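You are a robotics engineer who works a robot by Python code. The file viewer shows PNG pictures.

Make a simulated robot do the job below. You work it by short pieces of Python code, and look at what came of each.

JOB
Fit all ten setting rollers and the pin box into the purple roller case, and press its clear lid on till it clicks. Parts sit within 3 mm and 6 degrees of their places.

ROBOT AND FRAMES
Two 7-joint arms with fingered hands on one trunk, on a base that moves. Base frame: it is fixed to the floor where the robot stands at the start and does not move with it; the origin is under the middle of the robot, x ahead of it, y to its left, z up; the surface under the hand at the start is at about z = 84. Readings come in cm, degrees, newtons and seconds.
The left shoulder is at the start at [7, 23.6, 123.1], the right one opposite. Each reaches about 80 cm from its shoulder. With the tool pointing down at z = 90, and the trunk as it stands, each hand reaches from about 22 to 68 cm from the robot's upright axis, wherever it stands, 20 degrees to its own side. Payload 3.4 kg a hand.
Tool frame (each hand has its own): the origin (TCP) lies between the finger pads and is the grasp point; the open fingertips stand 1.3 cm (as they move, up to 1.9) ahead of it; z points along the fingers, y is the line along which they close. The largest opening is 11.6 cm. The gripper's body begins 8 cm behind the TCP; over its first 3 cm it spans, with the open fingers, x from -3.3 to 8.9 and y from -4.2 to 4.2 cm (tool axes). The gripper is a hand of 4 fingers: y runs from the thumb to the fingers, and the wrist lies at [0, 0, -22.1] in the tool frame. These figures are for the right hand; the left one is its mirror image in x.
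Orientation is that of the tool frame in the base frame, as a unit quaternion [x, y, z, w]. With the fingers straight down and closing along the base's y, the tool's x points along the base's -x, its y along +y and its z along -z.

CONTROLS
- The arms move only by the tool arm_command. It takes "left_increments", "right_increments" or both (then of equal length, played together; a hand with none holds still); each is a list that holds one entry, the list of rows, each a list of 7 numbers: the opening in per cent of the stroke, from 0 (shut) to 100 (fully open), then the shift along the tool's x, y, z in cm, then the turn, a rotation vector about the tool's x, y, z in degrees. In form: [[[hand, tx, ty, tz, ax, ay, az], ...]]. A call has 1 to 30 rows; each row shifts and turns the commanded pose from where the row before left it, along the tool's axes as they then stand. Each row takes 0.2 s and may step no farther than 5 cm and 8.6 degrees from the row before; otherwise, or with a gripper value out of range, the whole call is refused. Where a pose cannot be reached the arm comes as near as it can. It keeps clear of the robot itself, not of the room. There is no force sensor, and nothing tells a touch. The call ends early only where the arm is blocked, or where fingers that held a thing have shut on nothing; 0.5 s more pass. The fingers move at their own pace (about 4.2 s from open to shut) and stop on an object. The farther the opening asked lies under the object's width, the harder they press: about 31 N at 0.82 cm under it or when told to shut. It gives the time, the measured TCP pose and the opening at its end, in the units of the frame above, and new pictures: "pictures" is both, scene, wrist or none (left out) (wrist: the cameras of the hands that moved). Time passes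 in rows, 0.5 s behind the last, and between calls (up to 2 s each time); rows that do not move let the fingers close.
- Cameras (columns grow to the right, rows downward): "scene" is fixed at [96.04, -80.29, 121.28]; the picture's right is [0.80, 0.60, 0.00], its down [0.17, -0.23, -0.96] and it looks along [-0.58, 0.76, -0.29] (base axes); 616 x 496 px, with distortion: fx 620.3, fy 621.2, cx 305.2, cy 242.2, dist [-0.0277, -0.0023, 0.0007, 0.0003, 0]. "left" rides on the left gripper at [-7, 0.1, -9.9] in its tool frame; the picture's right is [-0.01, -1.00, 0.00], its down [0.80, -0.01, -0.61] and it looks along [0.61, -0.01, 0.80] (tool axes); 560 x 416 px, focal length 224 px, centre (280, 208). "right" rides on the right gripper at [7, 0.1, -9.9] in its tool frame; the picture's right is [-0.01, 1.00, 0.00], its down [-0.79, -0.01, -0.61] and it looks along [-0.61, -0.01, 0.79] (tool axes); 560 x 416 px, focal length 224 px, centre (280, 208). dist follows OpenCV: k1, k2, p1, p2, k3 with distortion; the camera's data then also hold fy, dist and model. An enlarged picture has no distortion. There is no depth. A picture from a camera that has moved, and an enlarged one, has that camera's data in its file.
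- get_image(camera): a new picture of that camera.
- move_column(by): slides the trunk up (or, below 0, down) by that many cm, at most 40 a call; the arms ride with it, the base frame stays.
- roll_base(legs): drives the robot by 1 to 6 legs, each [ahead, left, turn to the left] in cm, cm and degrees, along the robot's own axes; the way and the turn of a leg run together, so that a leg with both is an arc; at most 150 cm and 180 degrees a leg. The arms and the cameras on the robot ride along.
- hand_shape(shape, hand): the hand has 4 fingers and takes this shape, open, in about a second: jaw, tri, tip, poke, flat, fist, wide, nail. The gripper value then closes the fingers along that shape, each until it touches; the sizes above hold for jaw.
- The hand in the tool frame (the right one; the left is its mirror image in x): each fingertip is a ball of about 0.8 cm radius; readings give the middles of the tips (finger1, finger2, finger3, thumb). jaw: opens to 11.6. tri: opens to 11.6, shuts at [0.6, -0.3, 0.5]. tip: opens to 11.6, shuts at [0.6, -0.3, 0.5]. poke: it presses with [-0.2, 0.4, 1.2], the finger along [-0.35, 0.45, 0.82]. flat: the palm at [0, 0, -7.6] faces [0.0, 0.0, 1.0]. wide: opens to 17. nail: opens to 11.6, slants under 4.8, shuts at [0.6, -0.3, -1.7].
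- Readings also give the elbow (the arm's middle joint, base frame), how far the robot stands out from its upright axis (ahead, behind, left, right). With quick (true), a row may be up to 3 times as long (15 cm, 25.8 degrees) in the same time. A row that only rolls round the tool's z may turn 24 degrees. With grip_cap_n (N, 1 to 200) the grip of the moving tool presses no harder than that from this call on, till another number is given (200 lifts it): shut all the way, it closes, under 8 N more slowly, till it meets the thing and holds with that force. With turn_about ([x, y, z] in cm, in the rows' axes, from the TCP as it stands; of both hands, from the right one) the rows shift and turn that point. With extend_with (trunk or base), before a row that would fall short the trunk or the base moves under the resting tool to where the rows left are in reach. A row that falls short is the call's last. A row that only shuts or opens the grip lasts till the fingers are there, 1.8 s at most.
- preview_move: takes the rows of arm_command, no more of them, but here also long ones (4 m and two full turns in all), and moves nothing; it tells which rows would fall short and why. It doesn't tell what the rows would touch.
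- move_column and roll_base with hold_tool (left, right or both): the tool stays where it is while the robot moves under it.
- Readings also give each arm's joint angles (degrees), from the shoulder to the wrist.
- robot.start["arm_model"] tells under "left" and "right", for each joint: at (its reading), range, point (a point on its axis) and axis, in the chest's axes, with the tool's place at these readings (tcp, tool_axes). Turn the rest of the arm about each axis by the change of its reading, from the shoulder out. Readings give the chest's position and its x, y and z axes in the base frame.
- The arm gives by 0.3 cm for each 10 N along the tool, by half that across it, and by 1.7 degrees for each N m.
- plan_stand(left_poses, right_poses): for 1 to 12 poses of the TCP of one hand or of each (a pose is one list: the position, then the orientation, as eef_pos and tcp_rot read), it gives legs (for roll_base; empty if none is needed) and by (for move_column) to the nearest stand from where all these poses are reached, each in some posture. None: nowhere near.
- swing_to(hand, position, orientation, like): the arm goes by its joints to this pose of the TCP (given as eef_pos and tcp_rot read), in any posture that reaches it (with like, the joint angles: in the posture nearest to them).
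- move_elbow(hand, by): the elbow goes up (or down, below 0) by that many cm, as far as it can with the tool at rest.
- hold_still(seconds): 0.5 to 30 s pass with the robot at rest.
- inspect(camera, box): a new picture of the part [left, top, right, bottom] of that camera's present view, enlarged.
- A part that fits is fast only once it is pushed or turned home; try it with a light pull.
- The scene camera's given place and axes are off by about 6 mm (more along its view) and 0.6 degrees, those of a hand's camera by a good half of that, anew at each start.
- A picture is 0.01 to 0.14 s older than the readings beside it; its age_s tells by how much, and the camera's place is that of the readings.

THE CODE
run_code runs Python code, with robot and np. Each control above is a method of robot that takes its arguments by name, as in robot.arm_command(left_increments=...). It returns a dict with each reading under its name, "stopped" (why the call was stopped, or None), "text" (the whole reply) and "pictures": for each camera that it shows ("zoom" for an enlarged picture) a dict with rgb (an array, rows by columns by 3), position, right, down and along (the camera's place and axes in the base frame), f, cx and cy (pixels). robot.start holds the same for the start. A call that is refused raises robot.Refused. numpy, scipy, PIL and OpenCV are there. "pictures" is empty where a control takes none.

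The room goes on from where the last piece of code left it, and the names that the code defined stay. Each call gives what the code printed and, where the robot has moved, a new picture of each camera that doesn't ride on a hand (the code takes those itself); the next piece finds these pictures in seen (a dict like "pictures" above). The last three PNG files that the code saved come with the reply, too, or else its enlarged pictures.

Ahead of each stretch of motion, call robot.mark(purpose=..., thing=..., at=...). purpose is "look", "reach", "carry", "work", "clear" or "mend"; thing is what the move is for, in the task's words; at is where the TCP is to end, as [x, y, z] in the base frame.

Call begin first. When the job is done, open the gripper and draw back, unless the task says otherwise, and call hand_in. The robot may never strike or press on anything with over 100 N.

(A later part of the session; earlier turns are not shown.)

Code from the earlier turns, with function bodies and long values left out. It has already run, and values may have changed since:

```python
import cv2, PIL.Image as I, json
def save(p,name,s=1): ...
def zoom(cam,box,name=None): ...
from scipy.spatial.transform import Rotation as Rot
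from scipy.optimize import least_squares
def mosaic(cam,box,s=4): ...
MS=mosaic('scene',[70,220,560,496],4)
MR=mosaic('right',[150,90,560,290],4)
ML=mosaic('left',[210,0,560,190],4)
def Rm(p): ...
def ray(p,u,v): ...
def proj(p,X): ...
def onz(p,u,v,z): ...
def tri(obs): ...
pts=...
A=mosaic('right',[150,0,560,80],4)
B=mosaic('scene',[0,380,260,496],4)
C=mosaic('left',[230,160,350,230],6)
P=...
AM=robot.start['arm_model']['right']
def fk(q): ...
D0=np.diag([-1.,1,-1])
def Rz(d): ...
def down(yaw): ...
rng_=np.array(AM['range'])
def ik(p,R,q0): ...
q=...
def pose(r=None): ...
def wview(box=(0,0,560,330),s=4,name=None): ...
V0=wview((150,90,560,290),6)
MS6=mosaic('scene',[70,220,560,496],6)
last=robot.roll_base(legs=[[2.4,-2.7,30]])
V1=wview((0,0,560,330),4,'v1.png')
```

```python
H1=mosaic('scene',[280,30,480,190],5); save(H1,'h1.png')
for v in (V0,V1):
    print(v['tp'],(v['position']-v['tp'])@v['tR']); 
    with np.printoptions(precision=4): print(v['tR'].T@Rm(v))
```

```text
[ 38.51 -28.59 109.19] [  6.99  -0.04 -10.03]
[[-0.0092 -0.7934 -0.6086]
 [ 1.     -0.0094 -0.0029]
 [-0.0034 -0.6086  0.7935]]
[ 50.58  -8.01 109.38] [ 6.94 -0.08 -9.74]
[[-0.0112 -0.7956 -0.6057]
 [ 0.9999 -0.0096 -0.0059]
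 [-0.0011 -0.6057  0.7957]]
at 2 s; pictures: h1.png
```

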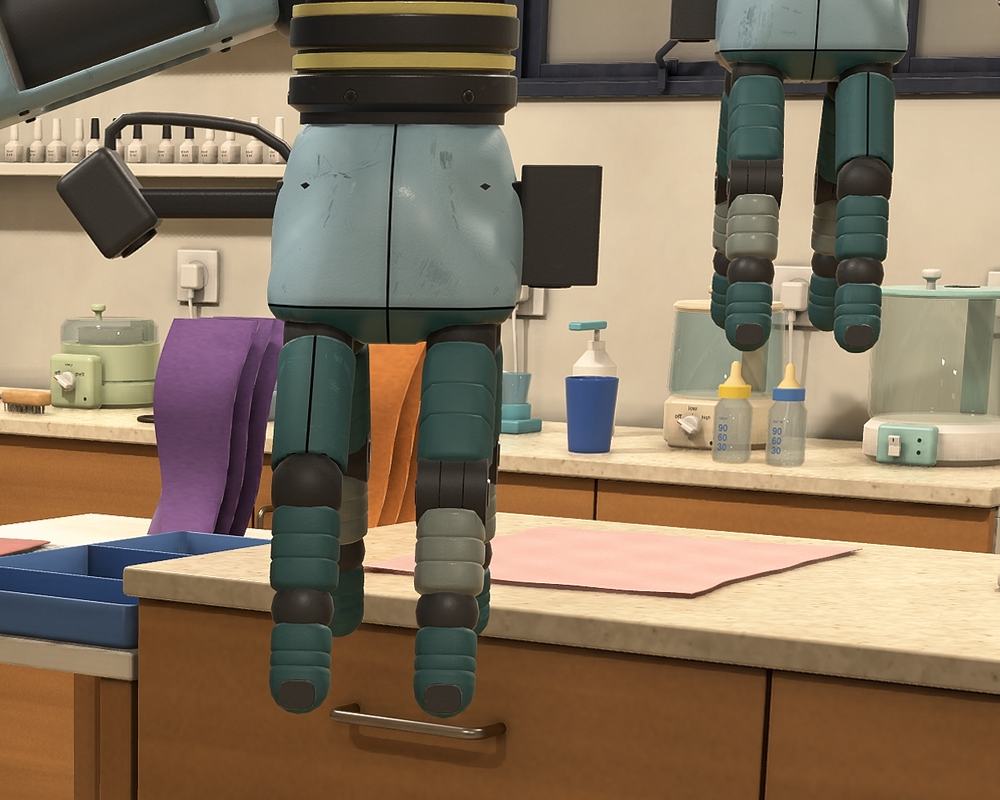

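```python
V1p={'greenA':(1462,357),'pinkA':(1803,512),'redA':(1372,684),'greenB':(783,653),'pinkB':(774,458),'yellowB':(502,303),'redB':(989,781),'blueA':(1237,935)}
for k,uv in V1p.items(): pts.setdefault(k,[]).append((V1,uv))
pts['redB'].append((MS,(1481,296))); pts['blueA'].append((MS,(1682,214)))
keys=[k for k in pts if not k.startswith('lidh') and k!='mat']
cams=[MS,MR,ML,V1]
def adj(v,d):
    R=Rot.from_rotvec(np.radians(d[3:])).as_matrix()@Rm(v); w=dict(v); w['position']=np.array(v['position'])+d[:3]; w['right'],w['down'],w['along']=R.T; return w
sig=[(.5,.5),(.3,.3),(.3,.3),(.3,.3)]
def f(x):
    D=x[:24].reshape(4,6);X=x[24:].reshape(-1,3); cs={id(c):adj(c,d) for c,d in zip(cams,D)}; r=[]
    for k,P_ in zip(keys,X):
        for c,uv in pts[k]: r+=list((proj(cs[id(c)],P_)[0]-uv)/1.5)
    for d,s in zip(D,sig): r+=list(d[:3]/s[0])+list(d[3:]/s[1])
    return np.array(r)
s=least_squares(f,np.r_[np.zeros(24),np.concatenate([tri(pts[k])[0] for k in keys])],loss='soft_l1')
DD=s.x[:24].reshape(4,6); print(DD); XX=dict(zip(keys,s.x[24:].reshape(-1,3)))
for k in keys: print(k,XX[k])
print(np.abs(s.fun).max(), s.fun.std())
ms=adj(MS,DD[0]); mr=adj(MR,DD[1]); v1=adj(V1,DD[3]); ml=adj(ML,DD[2])
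print('shoulder',tri([(ms,(125,599)),(mr,(76,91))]),tri([(ms,(807,696)),(mr,(372,518))]))
print('bottom',tri([(ms,(133,679)),(mr,(103,71))]))
print('slot',[tri([(ms,a),(mr,b)]) for a,b in [((339,635),(161,317)),((409,669),(178,382)),((563,592),(317,383)),((493,560),(308,318))]])
print('lid',tri([(ms,(1124,786)),(mr,(356,712)),(v1,(38,515))]),tri([(ms,(1436,500)),(mr,(713,696))]),tri([(ms,(1197,437)),(mr,(722,584))]),tri([(ms,(848,690)),(mr,(326,604))]))
```

```text
[[ 0.41  0.08  0.23  0.42  0.44  0.07]
 [ 0.02  0.04  0.04 -0.15 -0.06 -0.28]
 [-0.3   0.07 -0.39  0.15 -0.09  0.06]
 [ 0.08 -0.15  0.13  0.07  0.05 -0.12]]
greenA [44.1  -1.02 91.44]
pinkA [42.35 11.1  91.43]
redA [53.5   3.3  91.31]
greenB [ 61.95 -15.13  91.39]
pinkB [ 55.88 -17.12  91.39]
yellowB [ 55.44 -24.59  91.42]
blueB [ 54.26 -31.77  91.37]
yellowA [ 67.68 -43.52  91.38]
c1 [ 40.1  -35.77  88.81]
c2 [ 39.9  -43.02  88.82]
c3 [ 57.52 -43.57  88.79]
c4 [ 57.68 -36.23  88.79]
pin1 [ 39.77 -32.48  91.17]
pin2 [ 40.28 -30.11  91.18]
pin3 [ 45.28 -31.16  91.12]
pin4 [ 44.77 -33.53  91.14]
redB [63.53 -6.86 91.37]
blueA [65.72  5.63 91.32]
3.9807613653620897 0.640155163483162
shoulder (array([ 39.41, -43.53,  87.86]), [0.02, 0.02]) (array([ 58.24, -35.82,  87.77]), [0.01, 0.01])
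bottom (array([ 39.39, -43.55,  85.32]), [0.0, 0.0])
slot [(array([ 47.33, -42.38,  88.82]), [0.04, 0.04]), (array([ 50.21, -42.45,  88.81]), [0.03, 0.03]), (array([ 50.33, -36.96,  88.78]), [0.01, 0.01]), (array([ 47.42, -36.85,  88.83]), [0.0, 0.0])]
lid (array([ 69.35, -37.6 ,  90.13]), [0.02, 0.01, 0.03]) (array([ 68.23, -19.4 ,  90.09]), [0.07, 0.07]) (array([ 60.42, -19.86,  90.07]), [0.02, 0.02]) (array([ 61.47, -38.01,  90.07]), [0.01, 0.01])
at 2 s; pictures: none, as the robot has not moved
```

```python
from scipy.ndimage import map_coordinates, gaussian_filter
COL=['pink','yellow','green','blue','red']
ROL=[c+s for c in COL for s in 'AB']
P={'zm':85.35,'H':6.05}
for c,ro in zip(COL,[.85,1.35,1.85,2.35,2.85]): P[c+'.ro']=ro;P[c+'.ri']=ro-.27;P[c+'.rs']=ro
for k in ROL: P[k+'.x'],P[k+'.y']=XX[k][:2]
P.update({'case.x':48.8,'case.y':-39.65,'case.yaw':-1.6,'case.a':8.81,'case.b':3.65,'case.h':3.47,'case.A':9.3,'case.B':4.13,'case.hs':2.47,'case.wr':3.1,'case.wo':5.1,'case.sa':1.45,'case.sb':2.75,
 'pin.x':42.52,'pin.y':-31.82,'pin.yaw':-11.9,'pin.a':2.55,'pin.b':1.22,'pin.h':5.8,
 'lid.x':64.87,'lid.y':-28.72,'lid.yaw':93.4,'lid.a':9.2,'lid.b':4.0,'lid.h':4.75})
# a feature: (obj, kind, args); points by parameter t in 0..1
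def box_edges(a,b,z):
    c=[(a,b,z),(-a,b,z),(-a,-b,z),(a,-b,z)]; return [(c[i],c[(i+1)%4]) for i in range(4)]
def box_vert(a,b,z0,z1): return [((x,y,z0),(x,y,z1)) for x,y in [(a,b),(-a,b),(-a,-b),(a,-b)]]
def fpts(P,obj,kind,t,cam):
    t=np.asarray(t); o=np.array([P[obj+'.x'],P[obj+'.y'],P['zm']])
    if obj in ROL:
        c=obj[:-1]
        if kind in('to','ti','bo'):
            r=P[c+('.ri' if kind=='ti' else '.ro')]; z=0 if kind=='bo' else P['H']
            return o+np.stack([r*np.cos(2*np.pi*t),r*np.sin(2*np.pi*t),z+0*t],1)
        d=cam[:2]-o[:2]; r=P[c+'.rs']; a=np.arctan2(d[1],d[0])+(1 if kind=='s0' else -1)*np.arccos(min(1,r/np.linalg.norm(d)))
        return o+np.stack([r*np.cos(a)+0*t,r*np.sin(a)+0*t,P['H']*t],1)
    R=Rz(P[obj+'.yaw']); g=lambda n:P[obj+'.'+n]; k,i=kind[:-1],int(kind[-1])
    if k=='well':
        X=np.stack([(2*i-1)*g('wo')+g('wr')*np.cos(2*np.pi*t),g('wr')*np.sin(2*np.pi*t),g('h')+0*t],1)
    else:
        if k=='top': e=box_edges(g('a'),g('b'),g('h'))
        elif k=='sh': e=box_edges(g('A'),g('B'),g('hs'))
        elif k=='bot': e=box_edges(g('A'),g('B'),0) if obj=='case' else box_edges(g('a'),g('b'),0)
        elif k=='slot': e=box_edges(g('sa'),g('sb'),g('h'))
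        elif k=='v': e=box_vert(g('A'),g('B'),0,g('hs')) if obj=='case' else box_vert(g('a'),g('b'),0,g('h'))
        a,b=map(np.array,e[i]); X=a+np.outer(t,b-a)
    return o+X@R.T
def kinds(obj):
    if obj in ROL: return ['to','ti','bo','s0','s1']
    if obj=='case': return ['well0','well1']+[k+str(i) for k in('top','sh','bot','slot','v') for i in range(4)]
    return [k+str(i) for k in('top','bot') for i in range(4)]
def hidden(P,X,cam,objs):
    s=np.r_[np.arange(.15,3,.1),np.arange(3,30,.3)]; d=cam-X; L=np.linalg.norm(d,axis=1,keepdims=True); d=d/L
    Q=X[:,None]+d[:,None]*np.minimum(s[None],L)[...,None]; h=np.zeros(len(X),bool); e=.03
    for o in objs:
        q=Q-[P[o+'.x'],P[o+'.y'],P['zm']]
        if o in ROL: m=(np.hypot(q[...,0],q[...,1])<P[o[:-1]+'.ro']-e)&(q[...,2]<P['H']-e)
        else:
            q=np.abs(q@Rz(P[o+'.yaw'])); m=(q[...,0]<P[o+'.a']-e)&(q[...,1]<P[o+'.b']-e)&(q[...,2]<P[o+'.h']-e)
            if o=='case': m|=(q[...,0]<P[o+'.A']-e)&(q[...,1]<P[o+'.B']-e)&(q[...,2]<P[o+'.hs']-e)
        h|=m.any(1)
    return h
def prep(v):
    if 'g' not in v:
        im=np.sqrt(v['rgb'].astype(np.float32))*16; v['g']=cv2.GaussianBlur(im,(0,0),.8)
    return v['g']
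def find_edges(v,uv,n,w,thr=3):
    g=prep(v); s=np.arange(-w-1,w+1.01,.5); Q=uv[:,None]+n[:,None]*s[None,:,None]-.5
    I_=np.stack([map_coordinates(g[...,c],[Q[...,1],Q[...,0]],order=1,mode='nearest') for c in range(3)],-1)
    G=np.linalg.norm(I_[:,2:]-I_[:,:-2],axis=-1); ss=s[1:-1]; Gw=G*np.exp(-.5*(ss/(w*1.0))**2)
    loc=np.zeros_like(G,bool); loc[:,1:-1]=(G[:,1:-1]>=G[:,2:])&(G[:,1:-1]>=G[:,:-2])
    j=np.argmax(Gw*loc,1); ar=np.arange(len(j)); ok=loc[ar,j]&(G[ar,j]>thr); j=np.clip(j,1,len(ss)-2)
    a,b,c=G[ar,j-1],G[ar,j],G[ar,j+1]; off=ss[j]+.5*np.clip(.5*(a-c)/np.minimum(a-2*b+c,-1e-6),-1,1)
    H_,W_=g.shape[:2]; ok&=(uv[:,0]>w+2)&(uv[:,0]<W_-w-2)&(uv[:,1]>w+2)&(uv[:,1]<H_-w-2)
    if 'mask' in v: ok&=~v['mask'][np.clip(uv[:,1].astype(int),0,H_-1),np.clip(uv[:,0].astype(int),0,W_-1)]
    return uv+n*off[:,None],ok
def collect(P,v,c,objs,w,occ=None,step=8):
    obs=[]; cam=np.array(c['position'])
    for o in objs:
        for k in kinds(o):
            X=fpts(P,o,k,np.linspace(0,1,20),cam)
            if (((X-cam)@Rm(c))[:,2]<2).any(): continue
            L=np.linalg.norm(np.diff(proj(c,X),axis=0),axis=1).sum(); N=int(np.clip(L/step,4,60))
            t=np.arange(N)/N if k in('to','ti','bo','well0','well1') else np.linspace(.1,.9,N)
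            X=fpts(P,o,k,t,cam); uv=proj(c,X); T=proj(c,fpts(P,o,k,t+1e-3,cam))-uv; n=T[:,::-1]*[1,-1]; n/=np.linalg.norm(n,axis=1,keepdims=True)+1e-12
            e,ok=find_edges(v,uv,n,w); ok&=~hidden(P,X,cam,occ or objs)
            if ok.sum()>2: obs.append((o,k,t[ok],e[ok],n[ok]))
    return obs
def resid(P,c,obs):
    cam=np.array(c['position']); X=np.concatenate([fpts(P,o,k,t,cam) for o,k,t,e,n in obs])
    return ((proj(c,X)-np.concatenate([b[3] for b in obs]))*np.concatenate([b[4] for b in obs])).sum(1)
def overlay(P,v,c,obs,name,crop=None):
    im=v['rgb'].copy(); cam=np.array(c['position'])
    for o,k,t,e,n in obs:
        for a in proj(c,fpts(P,o,k,t,cam)): cv2.circle(im,(int((a[0]-.5)*16),int((a[1]-.5)*16)),20,(0,255,255),-1,cv2.LINE_AA,4)
    if crop: im=im[crop[1]:crop[3],crop[0]:crop[2]]
    I.fromarray(im).save(name)
ALL=ROL+['case','pin','lid']
def polymask(v,polys):
    m=np.zeros(v['rgb'].shape[:2],np.uint8)
    for p in polys: cv2.fillPoly(m,[np.array(p,np.int32)],1)
    v['mask']=m>0
polymask(MR,[[(965,220),(1150,220),(1260,400),(1360,490),(1330,800),(890,800),(895,460),(990,450)],[(0,230),(105,250),(100,460),(180,470),(190,800),(0,800)]])
polymask(V1,[[(520,660),(600,590),(710,620),(700,820),(780,830),(860,1320),(370,1320),(370,860)]])
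vs=[MS6,MR,ML,V1]; D=DD.copy(); names=list(P)
import time
def solve(vs,D,OB,names,sig):
    def f(x):
        Q=dict(P); Q.update(zip(names,x[6*len(vs):])); r=[]
        for i,(v,ob) in enumerate(zip(vs,OB)):
            d=x[6*i:6*i+6]; e=resid(Q,adj(v,d),ob); r+=[np.sign(e)*np.sqrt(np.log1p(e**2))*.5,d[:3]/sig[i][0],d[3:]/sig[i][1]]
        r.append((x[6*len(vs):]-x0[6*len(vs):])*.3)
        return np.concatenate(r)
    x0=np.r_[D.ravel(),[P[n] for n in names]]; s=least_squares(f,x0,max_nfev=8,diff_step=None)
    P.update(zip(names,s.x[6*len(vs):])); return s.x[:6*len(vs)].reshape(-1,6)
t0=time.time()
for w in (8,4,3):
    OB=[collect(P,v,adj(v,d),ROL+['case','pin'],w,ALL) for v,d in zip(vs,D)]
    D=solve(vs,D,OB,names,sig); print(w,[round(float(np.median(np.abs(resid(P,adj(v,d),ob)))),2) for v,d,ob in zip(vs,D,OB)],time.time()-t0)
print(D); print({k:round(float(x),3) for k,x in P.items()})
overlay(P,MS6,adj(MS6,D[0]),OB[0],'o1.png',(100,450,1900,1500)); overlay(P,MR,adj(MR,D[1]),OB[1],'o2.png')
```

```text
8 [0.39, 0.34, 0.47, 0.51] 3.6923446655273438
4 [0.37, 0.31, 0.32, 0.39] 7.281496286392212
3 [0.37, 0.31, 0.33, 0.39] 10.83148980140686
[[ 0.43  0.17  0.56  0.5   0.18  0.17]
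 [ 0.02  0.03  0.07 -0.1  -0.23 -0.22]
 [-0.19  0.1  -0.44 -0.05 -0.12  0.  ]
 [ 0.02 -0.2   0.19  0.12 -0.14 -0.15]]
{'zm': 85.452, 'H': 6.178, 'pink.ro': 0.963, 'pink.ri': 0.651, 'pink.rs': 0.988, 'yellow.ro': 1.465, 'yellow.ri': 1.151, 'yellow.rs': 1.477, 'green.ro': 1.956, 'green.ri': 1.645, 'green.rs': 1.975, 'blue.ro': 2.456, 'blue.ri': 2.141, 'blue.rs': 2.469, 'red.ro': 2.949, 'red.ri': 2.639, 'red.rs': 2.967, 'pinkA.x': 42.455, 'pinkA.y': 11.061, 'pinkB.x': 55.933, 'pinkB.y': -17.097, 'yellowA.x': 67.794, 'yellowA.y': -43.463, 'yellowB.x': 55.518, 'yellowB.y': -24.516, 'greenA.x': 44.246, 'greenA.y': -1.019, 'greenB.x': 62.023, 'greenB.y': -15.101, 'blueA.x': 65.749, 'blueA.y': 5.611, 'blueB.x': 54.357, 'blueB.y': -31.736, 'redA.x': 53.518, 'redA.y': 3.253, 'redB.x': 63.602, 'redB.y': -6.881, 'case.x': 48.893, 'case.y': -39.609, 'case.yaw': -1.527, 'case.a': 8.811, 'case.b': 3.662, 'case.h': 3.517, 'case.A': 9.311, 'case.B': 4.153, 'case.hs': 2.526, 'case.wr': 3.134, 'case.wo': 5.163, 'case.sa': 1.439, 'case.sb': 2.739, 'pin.x': 42.623, 'pin.y': -31.831, 'pin.yaw': -12.321, 'pin.a': 2.566, 'pin.b': 1.29, 'pin.h': 5.828, 'lid.x': 64.87, 'lid.y': -28.72, 'lid.yaw': 93.4, 'lid.a': 9.2, 'lid.b': 4.0, 'lid.h': 4.75}
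at 2 s; pictures: o1.png, o2.png
```

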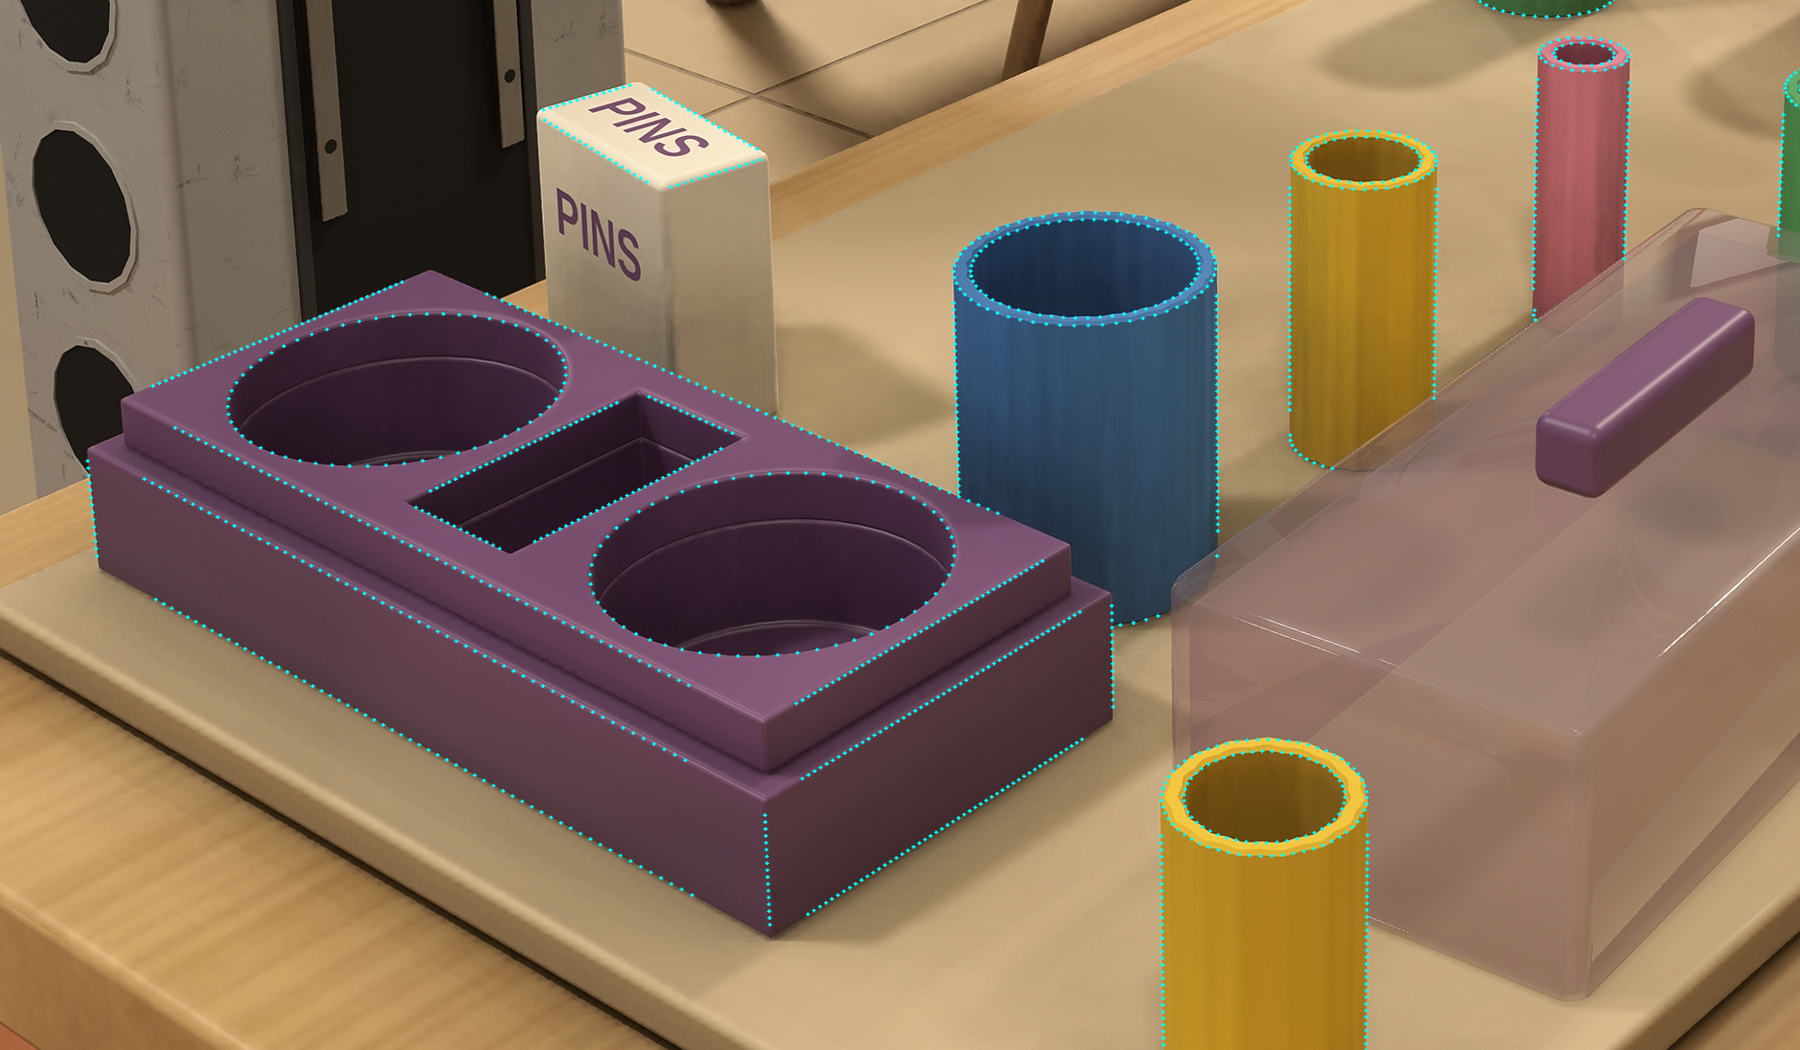

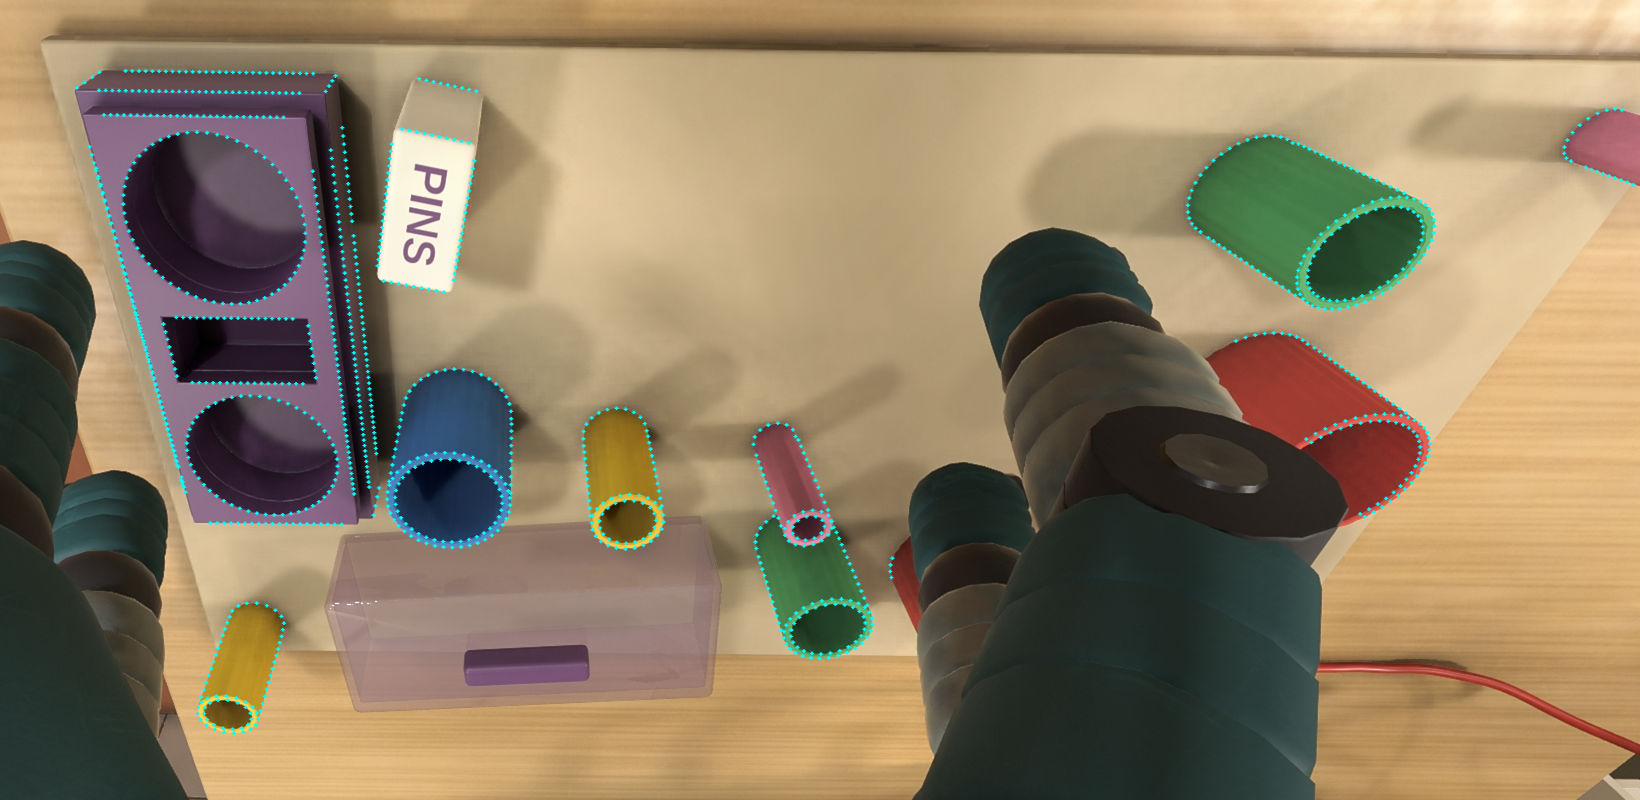

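```python
SC=adj(MS6,D[0]); SCD=D[0].copy()
def sview(box,s=6,name=None):
    v=adj(mosaic('scene',list(box),s),SCD)
    if name: save(v,name)
    return v
def fkpose(r):
    a,b,_=fk(r['right_joint angles']); Rc=np.array(r['chest axes']).T; return np.array(r['chest position'])+Rc@a,Rc@b
cmd={'p':np.array([50.6,-8.05,109.25]),'R':down(29.3),'g':100.}
def rounded(Pn,r):
    Pn=[np.array(p,float) for p in Pn]; out=[Pn[0]]
    for i in range(1,len(Pn)-1):
        a,b,c=Pn[i-1:i+2]; la,lc=np.linalg.norm(a-b),np.linalg.norm(c-b); ri=r[i-1] if np.ndim(r) else r
        s=b+(a-b)/la*min(ri,la*(1 if i==1 else .5)); e=b+(c-b)/lc*min(ri,lc*(1 if i==len(Pn)-2 else .5))
        out+=[(1-t)**2*s+2*t*(1-t)*b+t*t*e for t in np.linspace(0,1,15)]
    return np.array(out+[Pn[-1]])
def plan(way,R=None,g=None,r=3,vmax=4.5,v0=1.0,v1=0.8,acc=1.3,turn=(0,1),amax=8.0):
    R=cmd['R'] if R is None else R; g=cmd['g'] if g is None else g
    Q=rounded([cmd['p']]+list(way),r); S=np.r_[0,np.cumsum(np.linalg.norm(np.diff(Q,axis=0),axis=1)+1e-9)]; L=S[-1]
    rv=Rot.from_matrix(R@cmd['R'].T).as_rotvec(); ang=np.degrees(np.linalg.norm(rv))
    s=np.linspace(0,L,600); u=np.clip((s/L-turn[0])/(turn[1]-turn[0]),0,1); u=.6*u+.4*(3*u*u-2*u**3)
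    v=np.minimum(vmax,np.minimum(np.sqrt(v0**2/4+2*acc*s*np.minimum(1,.35+s/4)),np.sqrt(v1**2/4+2*acc*(L-s)*np.minimum(1,.25+(L-s)/4))))
    v=np.minimum(v,amax/(ang*np.gradient(u,s)+1e-9))
    T=np.r_[0,np.cumsum(np.diff(s)/((v[1:]+v[:-1])/2))]; n=max(1,int(np.ceil(T[-1]))); si=np.interp(np.arange(1,n+1)/n*T[-1],T,s)
    return [(np.array([np.interp(x,S,Q[:,k]) for k in range(3)]),Rot.from_rotvec(rv*np.interp(x,s,u)).as_matrix()@cmd['R'],g(x) if callable(g) else g) for x in si]
def rows_of(seq):
    p,R=cmd['p'],cmd['R']; rows=[]
    for p2,R2,g in seq:
        rows.append([float(g)]+[float(x) for x in R.T@(p2-p)]+[float(x) for x in np.degrees(Rot.from_matrix(R.T@R2).as_rotvec())]); p,R=p2,R2
    return rows
LOG=[]
def rvd(A,B): return np.degrees(Rot.from_matrix(A@B.T).as_rotvec())
def run(seq,**kw):
    global last
    last=robot.arm_command(right_increments=[rows_of(seq)],**kw); cmd['p'],cmd['R'],cmd['g']=seq[-1]
    p,R=pose(); LOG.append((dict(cmd),last))
    print('rows',len(seq),'t',last['time'],'stop',last['stopped'],'| cmd',cmd['p'],'err',p-cmd['p'],rvd(R,cmd['R']),'w',last['right_width'],'\n  tips',last['right_fingertips'],'\n  q',last['right_joint angles'],'el',last['right_elbow'])
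def prev(seq): return robot.preview_move(right_increments=[rows_of(seq)])['text']
pc=lambda w:100*w/11.6
seq=plan([[43.2,-30,99],[42.62,-31.83,94.5]],down(-12.3),pc(4.4))
t=prev(seq); print(len(seq),t)
```

```text
11 every row is in reach
right fingertips at the last pose, as now bent (base frame): [[42.0, -25.0, 94.1], [45.7, -25.8, 94.1], [42.9, -38.7, 94.1], [39.2, -37.9, 94.1]]
at 2 s; pictures: scene
```

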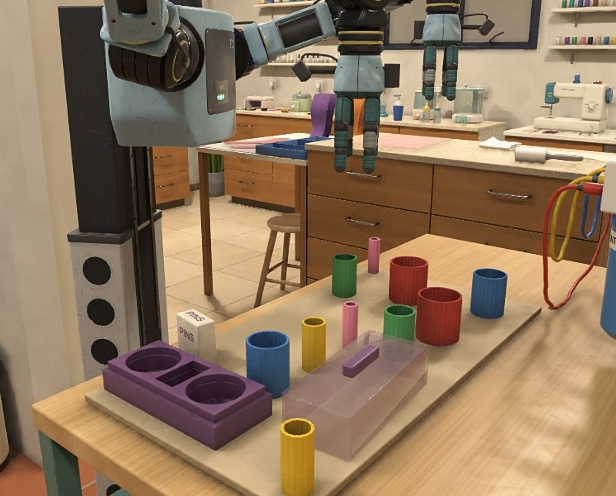

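```python
robot.mark(purpose='reach',thing='pin box',at=[42.6,-31.8,90.7])
run(seq)
V2=wview((0,0,560,330),3,'v2.png'); S2=sview((130,220,270,380),6,'s2.png')
print(last['chest position'],last['robot x, y, heading'],fkpose(last)[0])
```

```text
rows 11 t 5.7 stop None | cmd [ 42.62 -31.83  94.5 ] err [-0.16  0.15  0.  ] [ 0.11 -0.01  0.13] w 4.23 
  tips [[1.93, 2.91, 0.56], [-1.93, 2.91, 0.5], [-1.9, -2.91, 0.5], [1.88, -2.97, 0.42]] 
  q [28.1, 136.5, -71.0, 138.9, -80.9, 40.5, 137.4] el [24.15, -41.13, 139.4]
[3.3, -2.01, 123.13] [3.01, -1.85, 29.3] [ 42.22 -31.78  94.56]
at 6 s; pictures: scene, v2.png, s2.png
```

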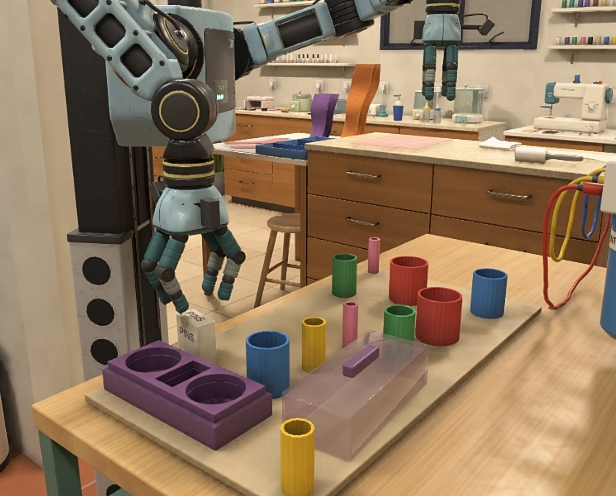

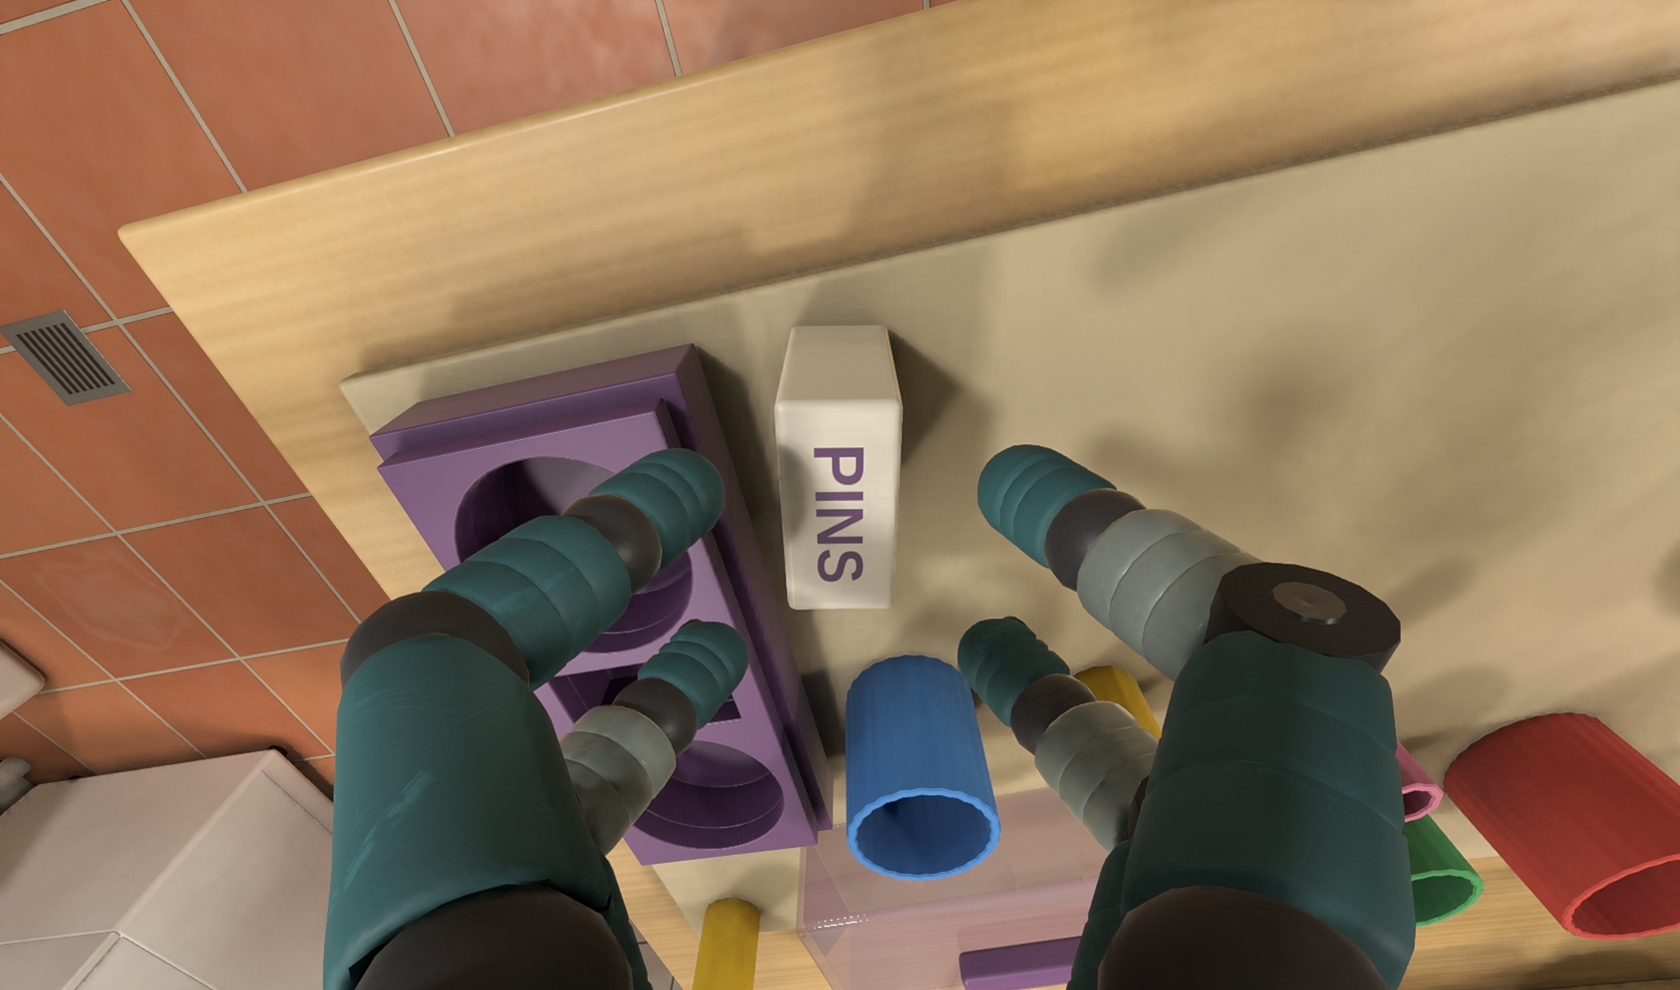

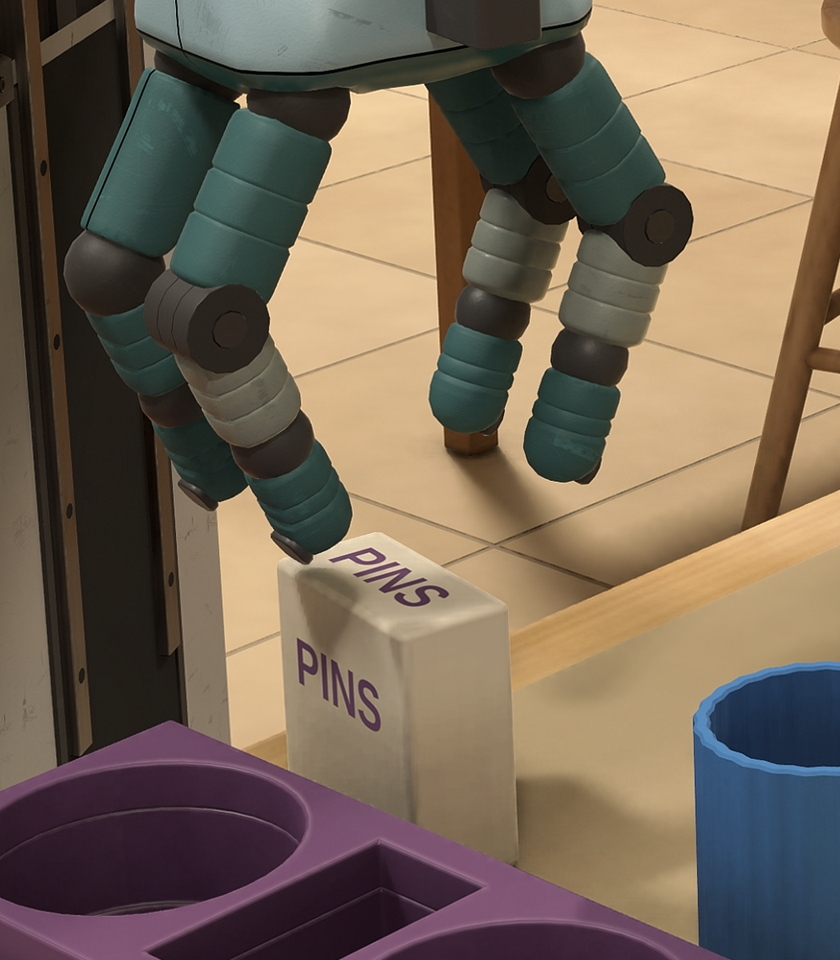

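```python
def rob(e): return np.sign(e)*np.sqrt(np.log1p(e**2))
def fingermask(v,r=None):
    r=r or last; m=np.zeros(v['rgb'].shape[:2],np.uint8); c=dict(v); c['position']=HE['t']; c['right'],c['down'],c['along']=HE['R'].T
    for tip,(bx,by) in zip(r['right_fingertips'],[(1.9,1),(-1.9,1),(-1.9,-1),(1.9,-1)]):
        tip=np.array(tip); base=np.array([bx,by*2.9,-7.9]); d=tip-base; L=np.linalg.norm(d); out=np.cross(d/L,[1,0,0])*by; out/=np.linalg.norm(out)
        a=(4.5**2-5.2**2+L*L)/(2*L); kn=base+d/L*a+out*np.sqrt(max(0,4.5**2-a*a))
        for A_,B_,r0,r1 in[(tip,kn,.88,1.25),(kn,base,1.3,1.3)]:
            for s in np.linspace(0,1,14):
                C=A_+(B_-A_)*s; Q=sil(C,r0+(r1-r0)*s,c['position'],np.linspace(0,2*np.pi,24),np.array([0,0,1.]))
                if (((Q-c['position'])@HE['R'])[:,2]>.5).all(): cv2.fillPoly(m,[proj(c,Q).astype(np.int32)],1)
    v['mask']=m>0
def sil(C,r,cam,phi,u):
    d=C-cam; L=np.linalg.norm(d); d=d/L; u=u-d*(u@d); u/=np.linalg.norm(u); w=np.cross(d,u)
    return C-d*r*r/L+r*np.sqrt(1-r*r/L/L)*(np.outer(np.cos(phi),u)+np.outer(np.sin(phi),w))
HE={'t':np.array([7,0.05,-9.9]),'R':Rot.from_matrix([v['tR'].T@Rm(v) for v in (V0,V1,V2)]).mean().as_matrix()}
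def locate(v,objs,c0=None,ws=(16,10,6,3,2.5),occ=None):
    c=c0 or v
    for w in ws:
        ob=collect(P,v,c,objs,w,occ or objs+['lid'],step=6); k=max(1,w/4)
        s=least_squares(lambda d:np.r_[rob(resid(P,adj(c,d),ob)/k),d*.5],np.zeros(6),max_nfev=15); c=adj(c,s.x)
    e=resid(P,c,ob); c['fit']=(len(e),round(float(np.median(np.abs(e))),2)); c['ob']=ob; return c
fingermask(V2); C2=locate(V2,ROL+['case','pin']); print(C2['fit'],C2['position']-V2['position'],rvd(Rm(C2),Rm(V2)))
def fit_tips(views,r,p0,R0,draw=None):
    tips=np.array(r['right_fingertips']); C=p0+tips@R0.T; rad=.8
    U=[R0@np.array([0,-np.sign(t[1])*1.0,.75]) for t in tips]; phi=np.radians(np.linspace(-55,55,25))
    for w in (12,6,3):
        ob=[]
        for v,c,idx in views:
            for i in idx:
                uv=proj(c,sil(C[i],rad,c['position'],phi,U[i])); n=uv-proj(c,C[i]); n/=np.linalg.norm(n,axis=1,keepdims=True)
                vv={k:x for k,x in v.items() if k!='mask'}; e,ok=find_edges(vv,uv,n,w); ob.append((c,i,phi[ok],e[ok],n[ok]))
        def f(x): return np.concatenate([rob(((proj(c,sil(x[3*i:3*i+3],x[12],c['position'],ph,U[i]))-e)*n).sum(1)/max(1,w/4)) for c,i,ph,e,n in ob]+[(x[:12]-C.ravel())*.5,[(x[12]-.8)*100]])
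        s=least_squares(f,np.r_[C.ravel(),rad]); C=s.x[:12].reshape(4,3); rad=s.x[12]
    if draw:
        for (v,c,idx),nm in zip(views,draw):
            im=v['rgb'].copy()
            for i in idx:
                for a in proj(c,sil(C[i],rad,c['position'],np.linspace(0,6.28,40),U[i])): cv2.circle(im,(int((a[0]-.5)*16),int((a[1]-.5)*16)),16,(255,255,0),-1,cv2.LINE_AA,4)
            if 'mask' in v: im[v['mask']]=im[v['mask']]*.8+40
            I.fromarray(im).save(nm)
    return C,rad
C,rad=fit_tips([(V2,C2,[0,1,2,3]),(S2,S2,[0,1,2])],last,*pose(),draw=['a.png','b.png'])
print(C,rad); tips=np.array(last['right_fingertips']); print(C-tips@pose()[1].T)
for v,c in((MR,adj(MR,D[1])),(V1,adj(V1,D[3])),(V2,C2)):
    w=V0 if v is MR else v; print((c['position']-w['tp'])@w['tR'],rvd(w['tR'].T@Rm(c),HE['R']))
```

```text
(936, 0.38) [-0.    0.04  0.21] [-0.16 -0.14 -0.28]
[[ 41.39 -28.3   94.09]
 [ 44.99 -29.07  94.1 ]
 [ 43.77 -34.82  94.1 ]
 [ 40.28 -34.17  93.76]] 0.7939617410790802
[[ 42.66 -31.55  94.65]
 [ 42.49 -31.51  94.59]
 [ 42.52 -31.57  94.6 ]
 [ 42.74 -31.67  94.19]]
[  6.97  -0.01 -10.09] [-0.02 -0.3   0.22]
[ 7.02 -0.26 -9.93] [-0.03 -0.04  0.27]
[  7.01   0.02 -10.04] [ 0.25 -0.24  0.16]
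at 6 s; pictures: a.png, b.png
```

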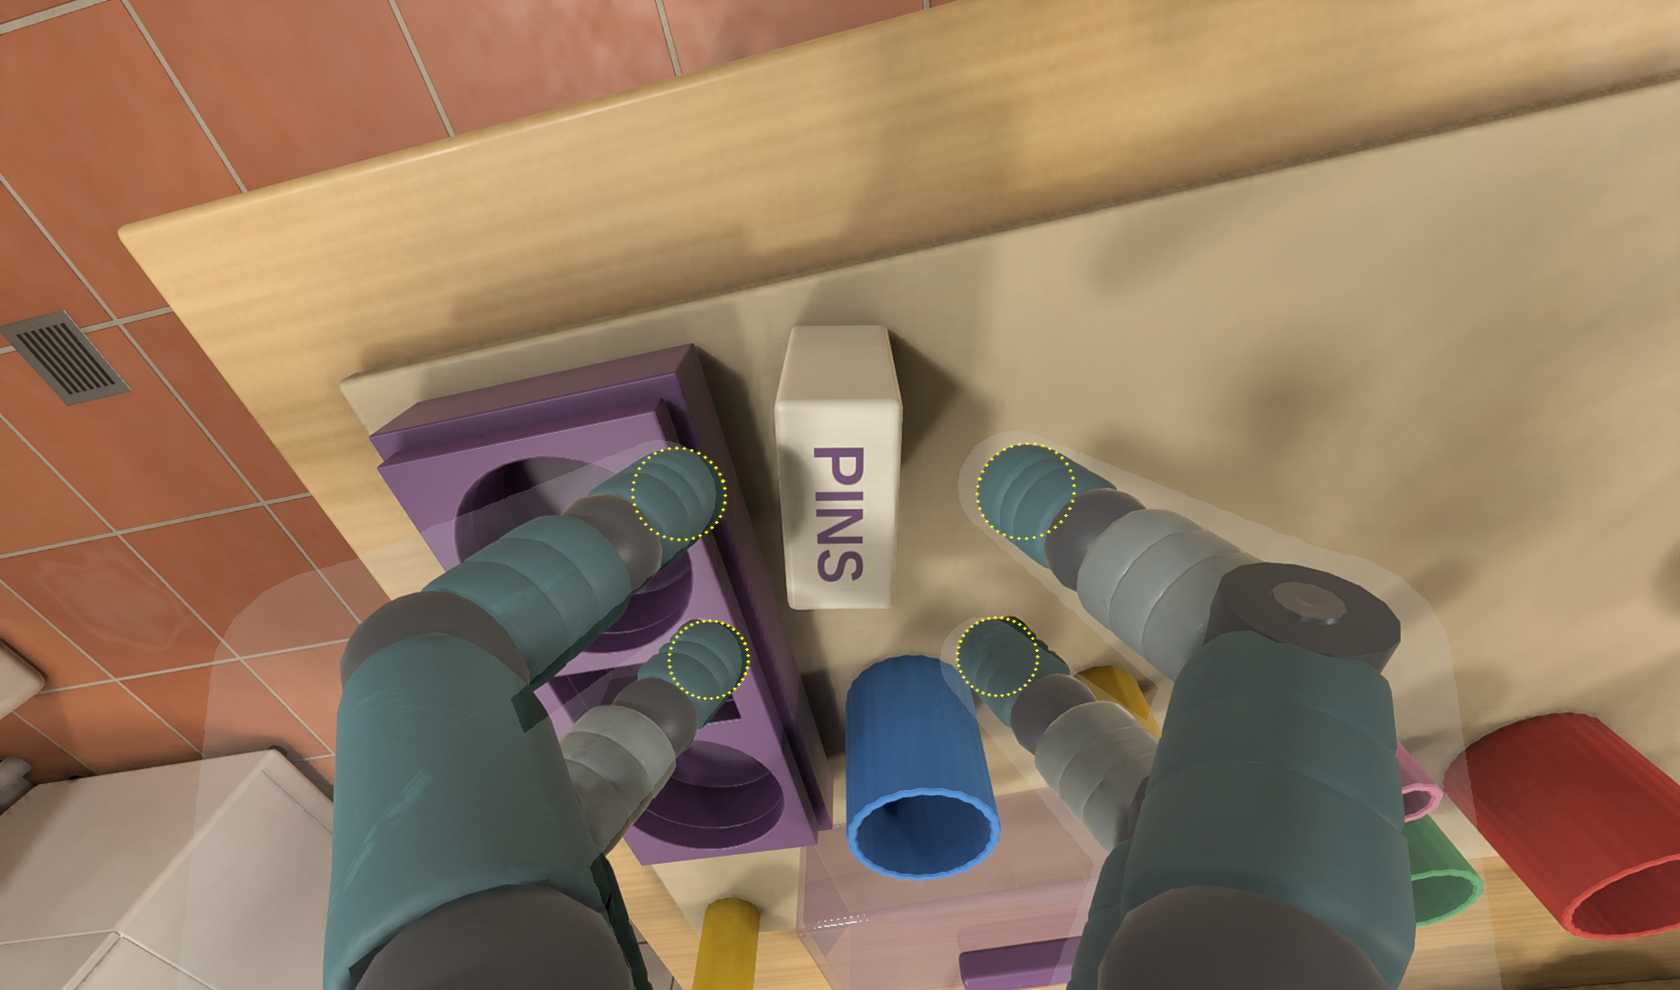

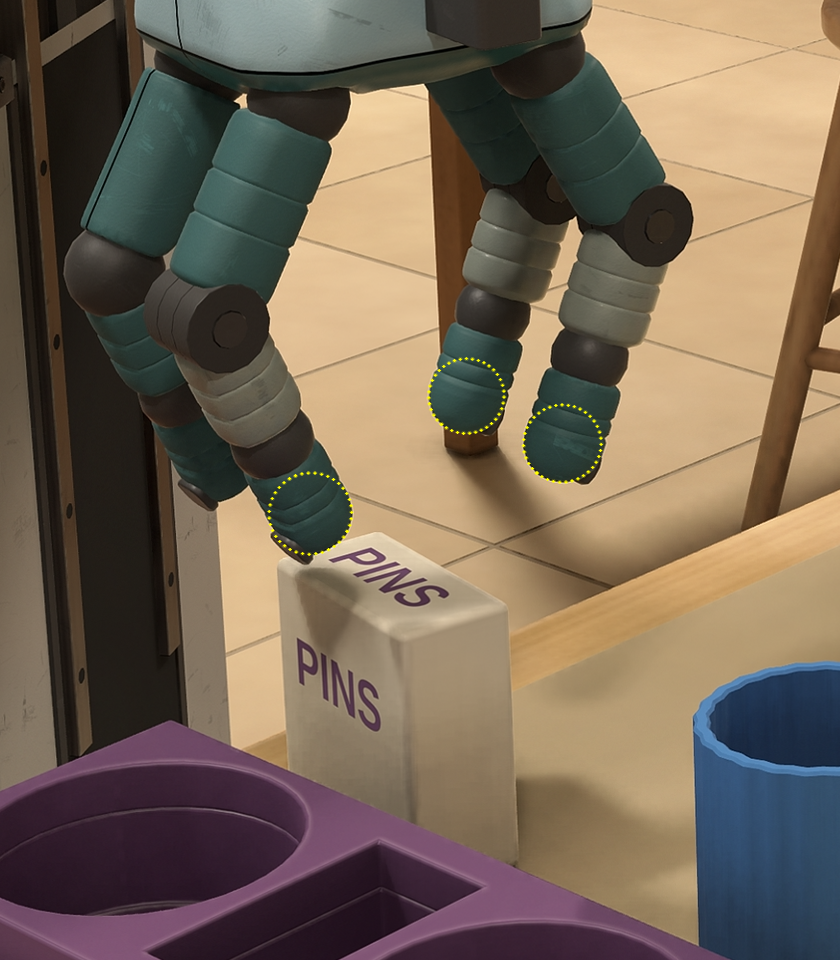

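```python
Rt=down(-12.03); pt=np.array([42.58,-31.56,94.6])
Ra=Rot.from_matrix([V0['tR'].T@Rm(adj(MR,D[1])),V1['tR'].T@Rm(adj(V1,D[3])),V2['tR'].T@Rm(C2),Rt.T@Rm(C2),Rt.T@Rm(C2)]).mean().as_matrix()
Rt=Rm(C2)@Ra.T; HE={'t':Rt.T@(C2['position']-pt),'R':Ra}; print(HE['t'],rvd(Rt,down(-12.03)))
off={'p':pt-cmd['p'],'R':Rt@cmd['R'].T}
def toolof(c): R=Rm(c)@HE['R'].T; return c['position']-R@HE['t'],R
def vis(): return cmd['p']+off['p'],off['R']@cmd['R']
def vplan(way,R=None,**k): return plan([np.array(w,float)-off['p'] for w in way],None if R is None else off['R'].T@R,**k)
def grip(seq,g,n=1):
    p,R=(seq[-1][:2] if seq else (cmd['p'],cmd['R'])); return seq+[(p,R,g)]*n
seq=grip(vplan([[42.62,-31.83,92.8],[42.62,-31.83,90.7]],down(-12.3),vmax=1.5),0)
run(seq,grip_cap_n=7)
V3=wview((130,40,430,300),3,'a.png'); S3=sview((130,240,270,400),6,'b.png')
```

```text
[ 7.1  -0.13 -9.94] [-0.05 -0.01 -0.05]
rows 5 t 8.3 stop None | cmd [ 42.66 -32.1   90.6 ] err [-0.07  0.15  0.13] [ 0.07 -0.02  0.  ] w 2.09 
  tips [[1.95, 2.0, 0.5], [-1.94, 1.91, 0.52], [-1.9, -1.83, 0.37], [1.87, -1.7, 0.4]] 
  q [23.7, 129.8, -73.5, 135.8, -89.2, 35.8, 143.9] el [27.24, -41.59, 137.43]
at 8 s; pictures: scene, a.png, b.png
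```

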